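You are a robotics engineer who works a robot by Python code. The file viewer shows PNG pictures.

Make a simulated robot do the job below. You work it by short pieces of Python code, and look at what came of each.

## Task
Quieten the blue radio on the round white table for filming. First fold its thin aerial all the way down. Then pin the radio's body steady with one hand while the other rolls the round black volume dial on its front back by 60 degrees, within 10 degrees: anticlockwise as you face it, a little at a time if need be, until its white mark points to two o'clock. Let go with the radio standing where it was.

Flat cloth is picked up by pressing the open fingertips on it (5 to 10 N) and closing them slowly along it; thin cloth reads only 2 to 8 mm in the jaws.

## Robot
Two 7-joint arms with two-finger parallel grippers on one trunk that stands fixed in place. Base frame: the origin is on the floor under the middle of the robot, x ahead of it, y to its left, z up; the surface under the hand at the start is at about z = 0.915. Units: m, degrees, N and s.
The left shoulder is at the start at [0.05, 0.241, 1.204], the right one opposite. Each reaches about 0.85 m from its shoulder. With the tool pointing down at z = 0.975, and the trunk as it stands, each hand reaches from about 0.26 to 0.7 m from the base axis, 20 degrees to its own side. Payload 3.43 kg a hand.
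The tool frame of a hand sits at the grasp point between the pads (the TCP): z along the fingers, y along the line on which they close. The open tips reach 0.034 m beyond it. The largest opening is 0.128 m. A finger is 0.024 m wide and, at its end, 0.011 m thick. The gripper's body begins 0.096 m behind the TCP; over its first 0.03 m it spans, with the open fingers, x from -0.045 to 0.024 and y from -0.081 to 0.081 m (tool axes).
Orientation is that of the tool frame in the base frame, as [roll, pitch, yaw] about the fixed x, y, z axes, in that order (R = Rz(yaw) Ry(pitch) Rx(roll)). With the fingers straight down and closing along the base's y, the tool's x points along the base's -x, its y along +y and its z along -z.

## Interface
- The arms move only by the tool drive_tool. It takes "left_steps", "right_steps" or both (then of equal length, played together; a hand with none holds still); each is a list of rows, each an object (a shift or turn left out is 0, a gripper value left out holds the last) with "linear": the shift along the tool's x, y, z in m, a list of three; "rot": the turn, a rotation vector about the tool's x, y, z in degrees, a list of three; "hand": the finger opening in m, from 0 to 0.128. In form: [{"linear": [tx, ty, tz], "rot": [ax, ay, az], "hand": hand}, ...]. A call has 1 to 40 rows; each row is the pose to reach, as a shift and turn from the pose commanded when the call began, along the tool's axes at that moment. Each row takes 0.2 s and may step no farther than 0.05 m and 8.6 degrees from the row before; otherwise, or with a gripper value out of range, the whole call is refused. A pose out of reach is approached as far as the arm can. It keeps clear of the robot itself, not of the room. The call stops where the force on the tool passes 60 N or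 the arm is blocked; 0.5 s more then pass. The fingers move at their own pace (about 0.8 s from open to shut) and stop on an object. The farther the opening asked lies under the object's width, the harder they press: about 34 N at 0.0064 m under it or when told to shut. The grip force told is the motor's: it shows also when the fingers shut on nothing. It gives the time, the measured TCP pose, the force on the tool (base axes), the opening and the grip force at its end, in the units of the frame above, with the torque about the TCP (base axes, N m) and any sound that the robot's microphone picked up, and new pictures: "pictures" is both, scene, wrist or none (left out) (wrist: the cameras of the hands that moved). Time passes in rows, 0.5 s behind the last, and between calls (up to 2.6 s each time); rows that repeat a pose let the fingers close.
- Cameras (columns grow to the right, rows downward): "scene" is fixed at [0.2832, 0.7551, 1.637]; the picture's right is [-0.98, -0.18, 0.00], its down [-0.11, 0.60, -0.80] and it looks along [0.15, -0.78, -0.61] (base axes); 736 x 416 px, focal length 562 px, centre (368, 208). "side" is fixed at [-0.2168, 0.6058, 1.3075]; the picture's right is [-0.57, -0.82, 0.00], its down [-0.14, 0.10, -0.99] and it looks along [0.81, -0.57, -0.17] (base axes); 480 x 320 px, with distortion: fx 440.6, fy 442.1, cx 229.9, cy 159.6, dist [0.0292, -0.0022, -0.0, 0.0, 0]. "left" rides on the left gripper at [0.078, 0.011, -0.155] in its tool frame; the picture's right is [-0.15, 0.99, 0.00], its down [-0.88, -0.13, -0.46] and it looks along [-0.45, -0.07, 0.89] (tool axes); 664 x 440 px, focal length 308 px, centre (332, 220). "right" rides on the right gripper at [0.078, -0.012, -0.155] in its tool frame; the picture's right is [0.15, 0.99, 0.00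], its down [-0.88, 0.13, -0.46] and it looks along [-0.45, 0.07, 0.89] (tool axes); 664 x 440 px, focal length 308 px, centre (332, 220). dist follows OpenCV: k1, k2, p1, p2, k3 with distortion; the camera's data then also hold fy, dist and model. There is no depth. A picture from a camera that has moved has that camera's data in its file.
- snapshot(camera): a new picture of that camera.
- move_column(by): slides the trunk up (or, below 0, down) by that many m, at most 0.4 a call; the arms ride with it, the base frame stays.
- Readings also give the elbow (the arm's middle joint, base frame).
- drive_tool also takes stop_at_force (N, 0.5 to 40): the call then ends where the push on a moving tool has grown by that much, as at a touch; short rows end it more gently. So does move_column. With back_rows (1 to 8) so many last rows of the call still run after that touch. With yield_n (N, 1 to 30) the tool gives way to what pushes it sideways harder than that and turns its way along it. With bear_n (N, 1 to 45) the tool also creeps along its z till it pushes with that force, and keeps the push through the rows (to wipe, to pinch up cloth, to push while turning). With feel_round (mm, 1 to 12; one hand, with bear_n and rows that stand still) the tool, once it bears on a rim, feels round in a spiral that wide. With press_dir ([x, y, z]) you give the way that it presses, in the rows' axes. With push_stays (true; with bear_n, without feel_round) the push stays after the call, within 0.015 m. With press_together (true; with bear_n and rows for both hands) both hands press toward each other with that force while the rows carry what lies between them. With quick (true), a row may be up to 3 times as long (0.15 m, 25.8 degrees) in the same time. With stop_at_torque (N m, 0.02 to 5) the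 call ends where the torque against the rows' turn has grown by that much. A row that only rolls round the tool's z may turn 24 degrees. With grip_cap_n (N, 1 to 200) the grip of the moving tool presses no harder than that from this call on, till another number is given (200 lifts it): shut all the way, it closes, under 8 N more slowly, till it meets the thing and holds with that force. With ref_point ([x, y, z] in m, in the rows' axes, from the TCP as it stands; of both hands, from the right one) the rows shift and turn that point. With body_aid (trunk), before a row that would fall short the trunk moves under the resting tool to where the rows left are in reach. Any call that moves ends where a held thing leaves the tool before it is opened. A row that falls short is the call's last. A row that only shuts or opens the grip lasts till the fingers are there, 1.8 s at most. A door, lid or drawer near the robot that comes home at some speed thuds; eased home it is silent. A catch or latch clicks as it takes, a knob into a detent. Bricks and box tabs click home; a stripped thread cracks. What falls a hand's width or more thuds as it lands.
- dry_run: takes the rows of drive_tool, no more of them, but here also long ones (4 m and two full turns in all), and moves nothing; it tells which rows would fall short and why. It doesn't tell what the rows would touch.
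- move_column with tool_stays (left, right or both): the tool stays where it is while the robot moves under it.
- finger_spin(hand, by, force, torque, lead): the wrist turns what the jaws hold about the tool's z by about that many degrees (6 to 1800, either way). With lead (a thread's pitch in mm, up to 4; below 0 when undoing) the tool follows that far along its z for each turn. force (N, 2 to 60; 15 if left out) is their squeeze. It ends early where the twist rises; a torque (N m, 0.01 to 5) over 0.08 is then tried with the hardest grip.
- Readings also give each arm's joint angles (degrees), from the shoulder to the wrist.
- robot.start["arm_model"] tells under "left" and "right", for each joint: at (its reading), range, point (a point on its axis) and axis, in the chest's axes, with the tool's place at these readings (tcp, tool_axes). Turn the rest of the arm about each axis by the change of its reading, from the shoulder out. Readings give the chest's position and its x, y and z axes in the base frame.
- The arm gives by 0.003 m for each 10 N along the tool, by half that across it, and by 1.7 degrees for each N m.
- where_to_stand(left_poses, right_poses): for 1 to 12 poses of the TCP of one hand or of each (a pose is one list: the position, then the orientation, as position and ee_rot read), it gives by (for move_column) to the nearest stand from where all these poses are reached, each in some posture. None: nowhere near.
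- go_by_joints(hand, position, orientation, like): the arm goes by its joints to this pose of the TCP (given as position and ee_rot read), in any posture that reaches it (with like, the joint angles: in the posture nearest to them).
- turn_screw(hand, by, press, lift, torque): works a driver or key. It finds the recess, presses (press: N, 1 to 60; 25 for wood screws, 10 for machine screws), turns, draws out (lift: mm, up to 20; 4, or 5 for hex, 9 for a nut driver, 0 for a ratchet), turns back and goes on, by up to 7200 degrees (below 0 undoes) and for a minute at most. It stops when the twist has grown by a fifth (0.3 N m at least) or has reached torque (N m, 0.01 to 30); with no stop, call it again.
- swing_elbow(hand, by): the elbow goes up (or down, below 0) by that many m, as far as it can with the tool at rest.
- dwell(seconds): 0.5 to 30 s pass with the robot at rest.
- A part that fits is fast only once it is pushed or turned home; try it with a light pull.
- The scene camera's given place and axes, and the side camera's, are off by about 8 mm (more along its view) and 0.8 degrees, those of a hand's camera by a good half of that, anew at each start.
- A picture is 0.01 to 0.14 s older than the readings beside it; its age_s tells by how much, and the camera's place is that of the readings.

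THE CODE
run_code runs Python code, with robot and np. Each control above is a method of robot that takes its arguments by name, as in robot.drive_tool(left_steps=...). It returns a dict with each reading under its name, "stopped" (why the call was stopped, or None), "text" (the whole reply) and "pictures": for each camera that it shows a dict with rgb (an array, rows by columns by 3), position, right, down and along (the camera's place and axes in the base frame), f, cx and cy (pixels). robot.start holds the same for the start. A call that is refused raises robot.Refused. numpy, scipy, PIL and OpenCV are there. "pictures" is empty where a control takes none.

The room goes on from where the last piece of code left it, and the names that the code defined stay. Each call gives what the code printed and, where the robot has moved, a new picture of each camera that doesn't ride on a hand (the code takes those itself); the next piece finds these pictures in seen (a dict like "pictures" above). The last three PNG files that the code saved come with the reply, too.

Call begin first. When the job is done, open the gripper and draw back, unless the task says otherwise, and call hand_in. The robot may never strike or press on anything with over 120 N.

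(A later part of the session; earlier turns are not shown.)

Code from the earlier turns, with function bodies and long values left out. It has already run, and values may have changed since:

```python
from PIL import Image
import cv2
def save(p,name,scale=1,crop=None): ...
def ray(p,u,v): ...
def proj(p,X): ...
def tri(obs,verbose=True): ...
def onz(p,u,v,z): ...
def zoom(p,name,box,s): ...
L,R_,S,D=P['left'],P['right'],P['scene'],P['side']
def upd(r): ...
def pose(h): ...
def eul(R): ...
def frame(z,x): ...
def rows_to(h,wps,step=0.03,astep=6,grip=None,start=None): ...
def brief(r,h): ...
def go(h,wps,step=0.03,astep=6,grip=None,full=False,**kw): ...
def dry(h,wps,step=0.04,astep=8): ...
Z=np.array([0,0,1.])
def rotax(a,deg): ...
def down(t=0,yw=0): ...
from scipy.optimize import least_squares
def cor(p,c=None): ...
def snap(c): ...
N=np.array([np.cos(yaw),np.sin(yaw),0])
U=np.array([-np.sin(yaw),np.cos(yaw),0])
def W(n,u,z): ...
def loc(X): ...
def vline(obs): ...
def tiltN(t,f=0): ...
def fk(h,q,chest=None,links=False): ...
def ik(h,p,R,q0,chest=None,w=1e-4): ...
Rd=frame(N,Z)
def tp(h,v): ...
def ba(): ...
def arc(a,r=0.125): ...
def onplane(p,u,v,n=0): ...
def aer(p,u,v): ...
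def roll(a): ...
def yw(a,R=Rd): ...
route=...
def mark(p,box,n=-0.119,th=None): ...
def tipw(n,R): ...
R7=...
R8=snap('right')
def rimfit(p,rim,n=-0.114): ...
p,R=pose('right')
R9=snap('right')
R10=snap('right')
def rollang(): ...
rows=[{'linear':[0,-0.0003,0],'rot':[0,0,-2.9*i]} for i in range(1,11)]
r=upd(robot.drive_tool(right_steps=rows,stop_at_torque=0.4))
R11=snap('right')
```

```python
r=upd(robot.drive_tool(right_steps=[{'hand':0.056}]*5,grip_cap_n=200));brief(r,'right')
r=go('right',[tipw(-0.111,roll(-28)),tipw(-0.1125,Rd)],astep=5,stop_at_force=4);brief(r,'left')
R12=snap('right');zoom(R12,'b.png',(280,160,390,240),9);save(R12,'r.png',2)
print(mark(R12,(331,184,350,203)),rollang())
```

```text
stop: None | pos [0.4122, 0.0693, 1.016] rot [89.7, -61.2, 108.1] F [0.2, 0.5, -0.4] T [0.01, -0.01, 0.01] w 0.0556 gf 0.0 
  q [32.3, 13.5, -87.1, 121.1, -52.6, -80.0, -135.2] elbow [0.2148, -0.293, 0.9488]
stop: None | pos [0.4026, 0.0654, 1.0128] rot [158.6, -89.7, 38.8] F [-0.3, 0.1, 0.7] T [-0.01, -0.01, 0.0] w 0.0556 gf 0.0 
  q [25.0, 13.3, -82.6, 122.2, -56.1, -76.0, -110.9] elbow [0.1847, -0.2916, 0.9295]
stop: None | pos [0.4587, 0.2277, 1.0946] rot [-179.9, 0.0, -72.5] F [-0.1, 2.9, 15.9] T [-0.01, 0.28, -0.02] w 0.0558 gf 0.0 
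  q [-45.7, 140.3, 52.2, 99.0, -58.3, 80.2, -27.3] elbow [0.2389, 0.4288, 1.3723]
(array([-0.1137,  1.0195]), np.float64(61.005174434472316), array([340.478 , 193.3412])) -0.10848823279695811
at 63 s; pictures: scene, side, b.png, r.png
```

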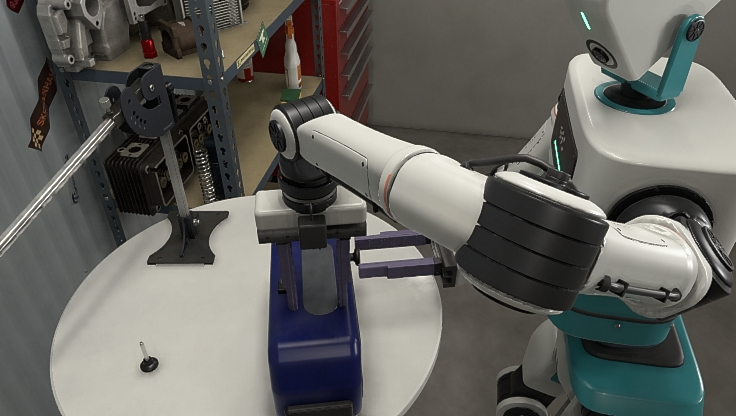

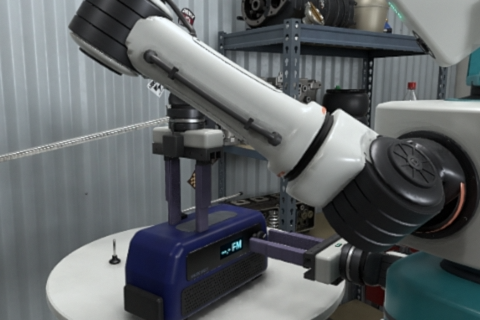

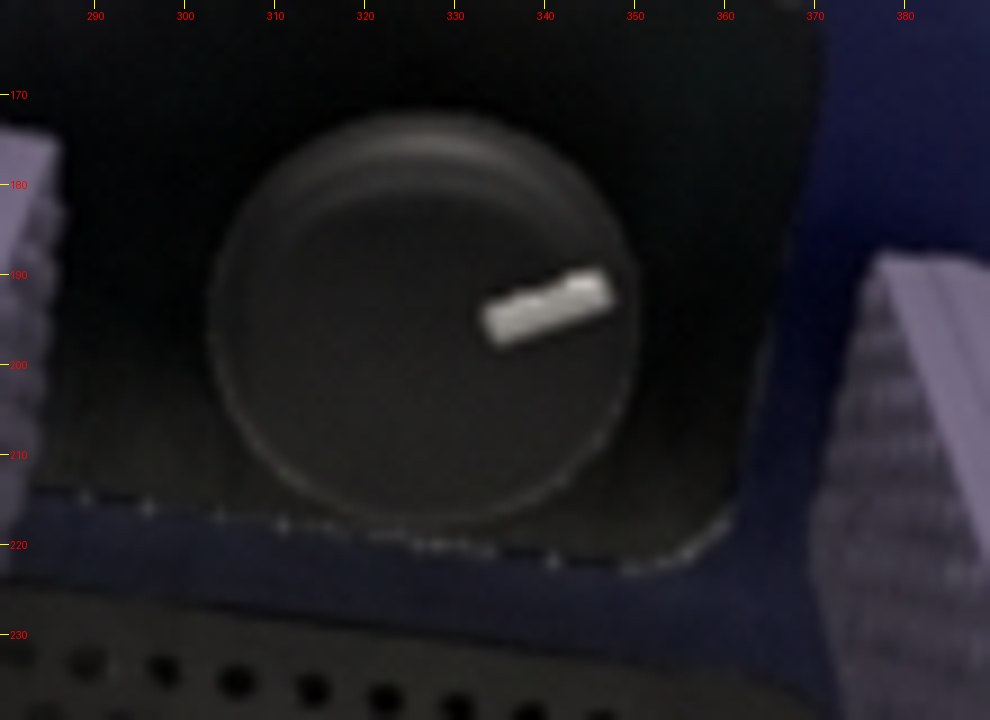

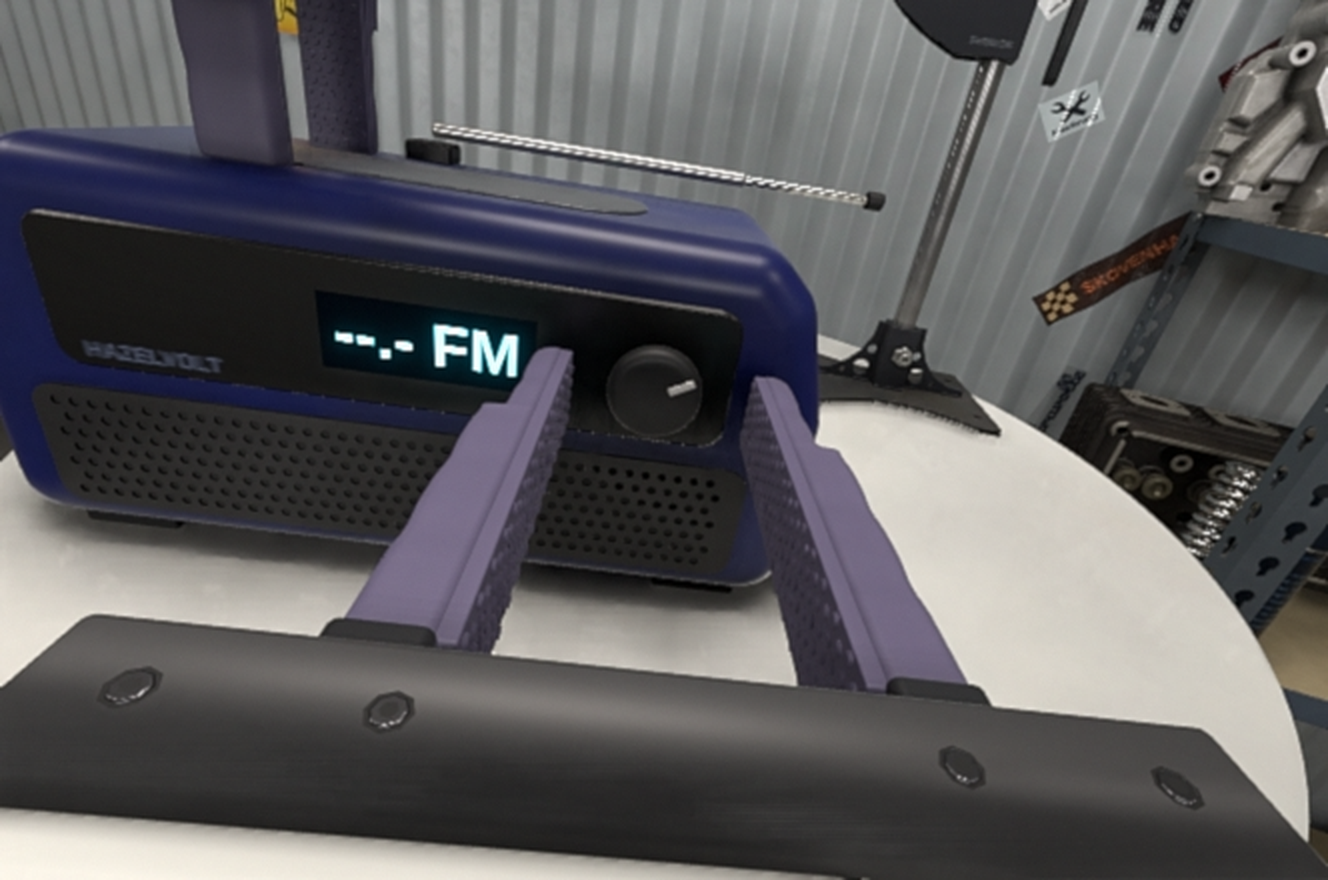

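```python
back=[tipw(-0.118,yw(10)),tipw(-0.128,yw(18)),route[3],(W(-0.18,-0.125,1.02),yw(23))]
d=dry('right',back+[route[2],route[1]])
if 'every row' in d['text']:
    go('right',back,step=0.008,astep=3,stop_at_force=4)
    p,R=pose('left')
    go('left',[(p+Z*0.01,R)],step=0.003)
    p,R=pose('left')
    go('left',[(p+Z*0.08,R),(p+Z*0.14+U*0.07-N*0.02,R)])
    R13=snap('right');save(R13,'r.png',2)
```

```text
every row is in reach
stop: None | pos [0.3776, 0.0408, 1.0208] rot [-93.0, -89.8, -46.4] F [0.0, 0.7, 0.6] T [-0.02, 0.0, -0.02] w 0.0556 gf 0.1 
  q [31.6, 37.2, -82.9, 135.2, -45.4, -50.2, -102.5] elbow [0.1881, -0.4125, 0.9855]
stop: None | pos [0.4594, 0.2277, 1.0979] rot [-179.9, 0.0, -72.5] F [-0.1, -0.4, -0.1] T [-0.06, 0.0, -0.01] w 0.0558 gf 0.0 
  q [-45.3, 140.5, 52.1, 98.8, -58.0, 80.4, -27.4] elbow [0.2359, 0.4237, 1.3717]
stop: None | pos [0.4187, 0.2881, 1.2368] rot [179.7, -0.2, -72.6] F [0.0, -0.6, 0.1] T [-0.01, 0.0, -0.01] w 0.0558 gf 0.1 
  q [-30.1, 134.5, 54.8, 90.9, -51.2, 101.8, -35.9] elbow [0.1734, 0.4495, 1.3989]
at 69 s; pictures: scene, side, r.png
```

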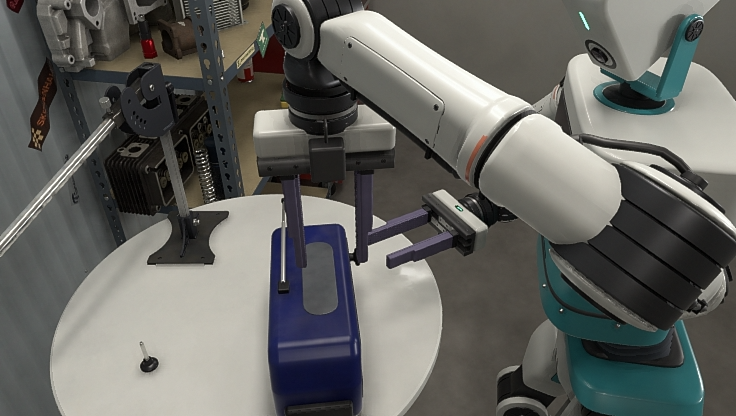

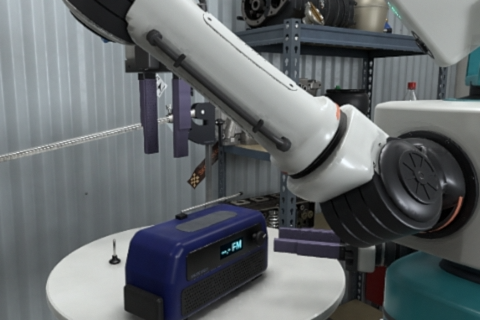

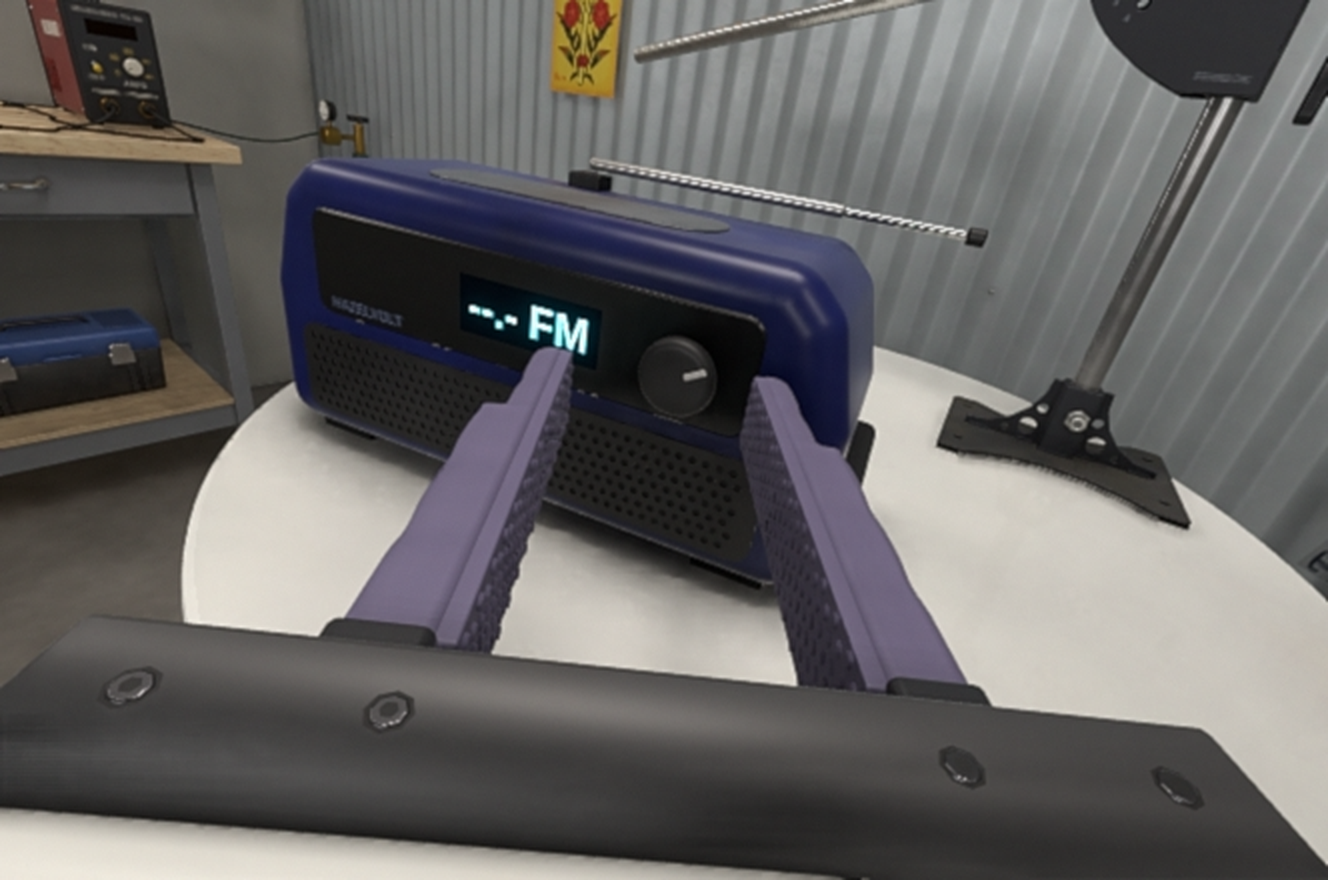

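```python
print(mark(R13,(338,181,356,194)))
away=[route[2],route[1],(W(-0.16,-0.28,1.07),yw(20)),(W(-0.14,-0.33,1.11),yw(15))]
d=dry('right',away)
if 'every row' in d['text']: go('right',away,step=0.025)
r=upd(robot.drive_tool(left_steps=[{'hand':0.128}]*5,right_steps=[{'hand':0.128}]*5));brief(r,'right');brief(r,'left')
Df=snap('side');Sf=snap('scene')
b=(95,180,285,320)
im=np.hstack([np.array(Image.fromarray(p['rgb']).crop(b).resize((760,560),Image.BICUBIC)) for p in (D,Df)]);Image.fromarray(im).save('a.png')
for nm,p0,p1,bx in [('side radio',D,Df,(125,262,265,318)),('scene radio',S,Sf,(262,322,368,414)),('scene foot',S,Sf,(130,335,170,380)),('scene stand',S,Sf,(140,205,235,270))]:
    g=[cv2.cvtColor(p['rgb'],cv2.COLOR_RGB2GRAY)[bx[1]:bx[3],bx[0]:bx[2]].astype(np.float32) for p in (p0,p1)]
    print(nm,cv2.phaseCorrelate(*g))
```

```text
(array([-0.1135,  1.0198]), np.float64(60.7447558610319), array([347.04 , 187.039]))
every row is in reach
stop: None | pos [0.4771, -0.1453, 1.1107] rot [-85.2, -90.0, -62.0] F [1.1, -0.9, 0.4] T [-0.03, 0.0, 0.01] w 0.0556 gf 0.2 
  q [44.7, 73.2, -65.6, 139.2, -28.3, -31.4, -83.2] elbow [0.1312, -0.5337, 1.1363]
stop: None | pos [0.477, -0.1453, 1.1106] rot [-87.0, -89.8, -60.3] F [-0.4, -0.5, 0.2] T [-0.06, -0.04, 0.03] w 0.1278 gf 0.0 
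  q [44.7, 73.2, -65.6, 139.2, -28.3, -31.4, -83.2] elbow [0.1312, -0.5337, 1.1363]
stop: None | pos [0.4185, 0.2878, 1.2371] rot [179.7, -0.1, -72.6] F [0.2, -0.1, -0.2] T [-0.02, 0.04, 0.03] w 0.1277 gf 0.0 
  q [-30.1, 134.7, 54.8, 90.7, -51.1, 102.0, -35.9] elbow [0.1727, 0.452, 1.3982]
side radio ((0.014872979521740604, 0.005154424279712799), 0.9869727059646889)
scene radio ((0.031027927845649117, -0.04773048659870227), 0.9837083430201919)
scene foot ((0.03268547798922583, 0.5092018143152259), 0.980822706884808)
scene stand ((-0.0011797298145452828, 0.02242812198387867), 1.0057175262934632)
at 74 s; pictures: scene, side, a.png
```

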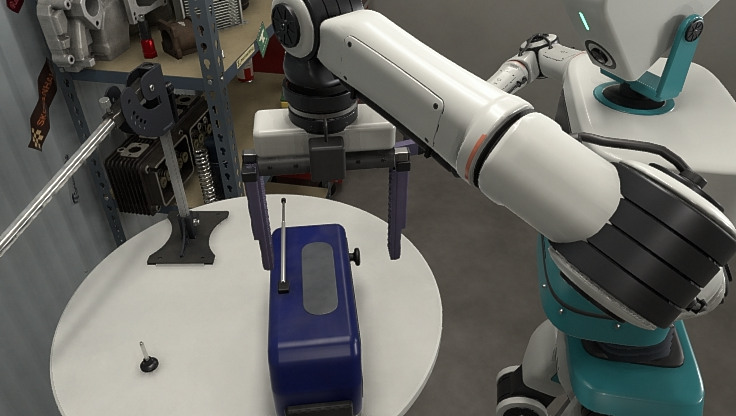

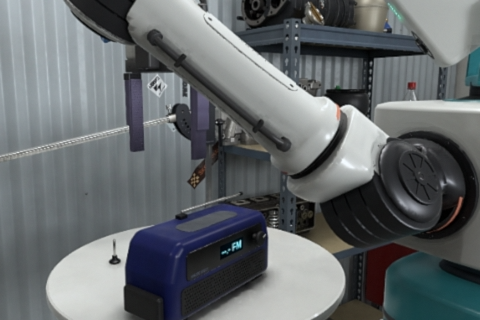

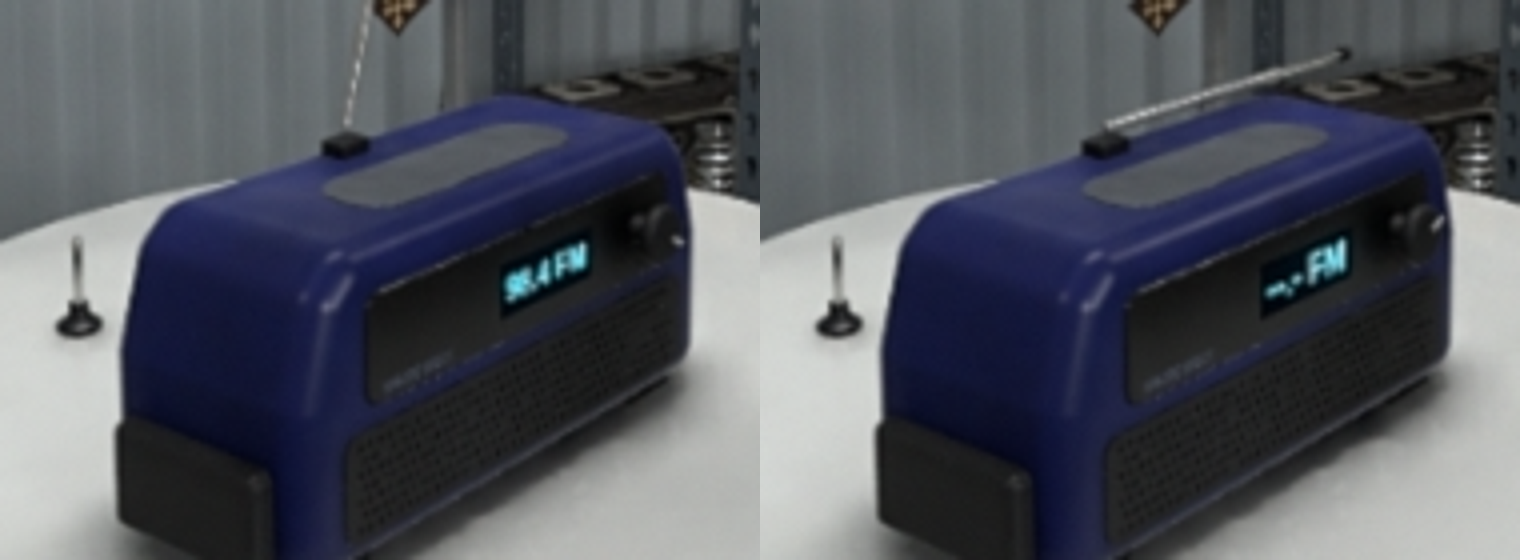

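Request:
hand_in()

```text
Handed in.
```

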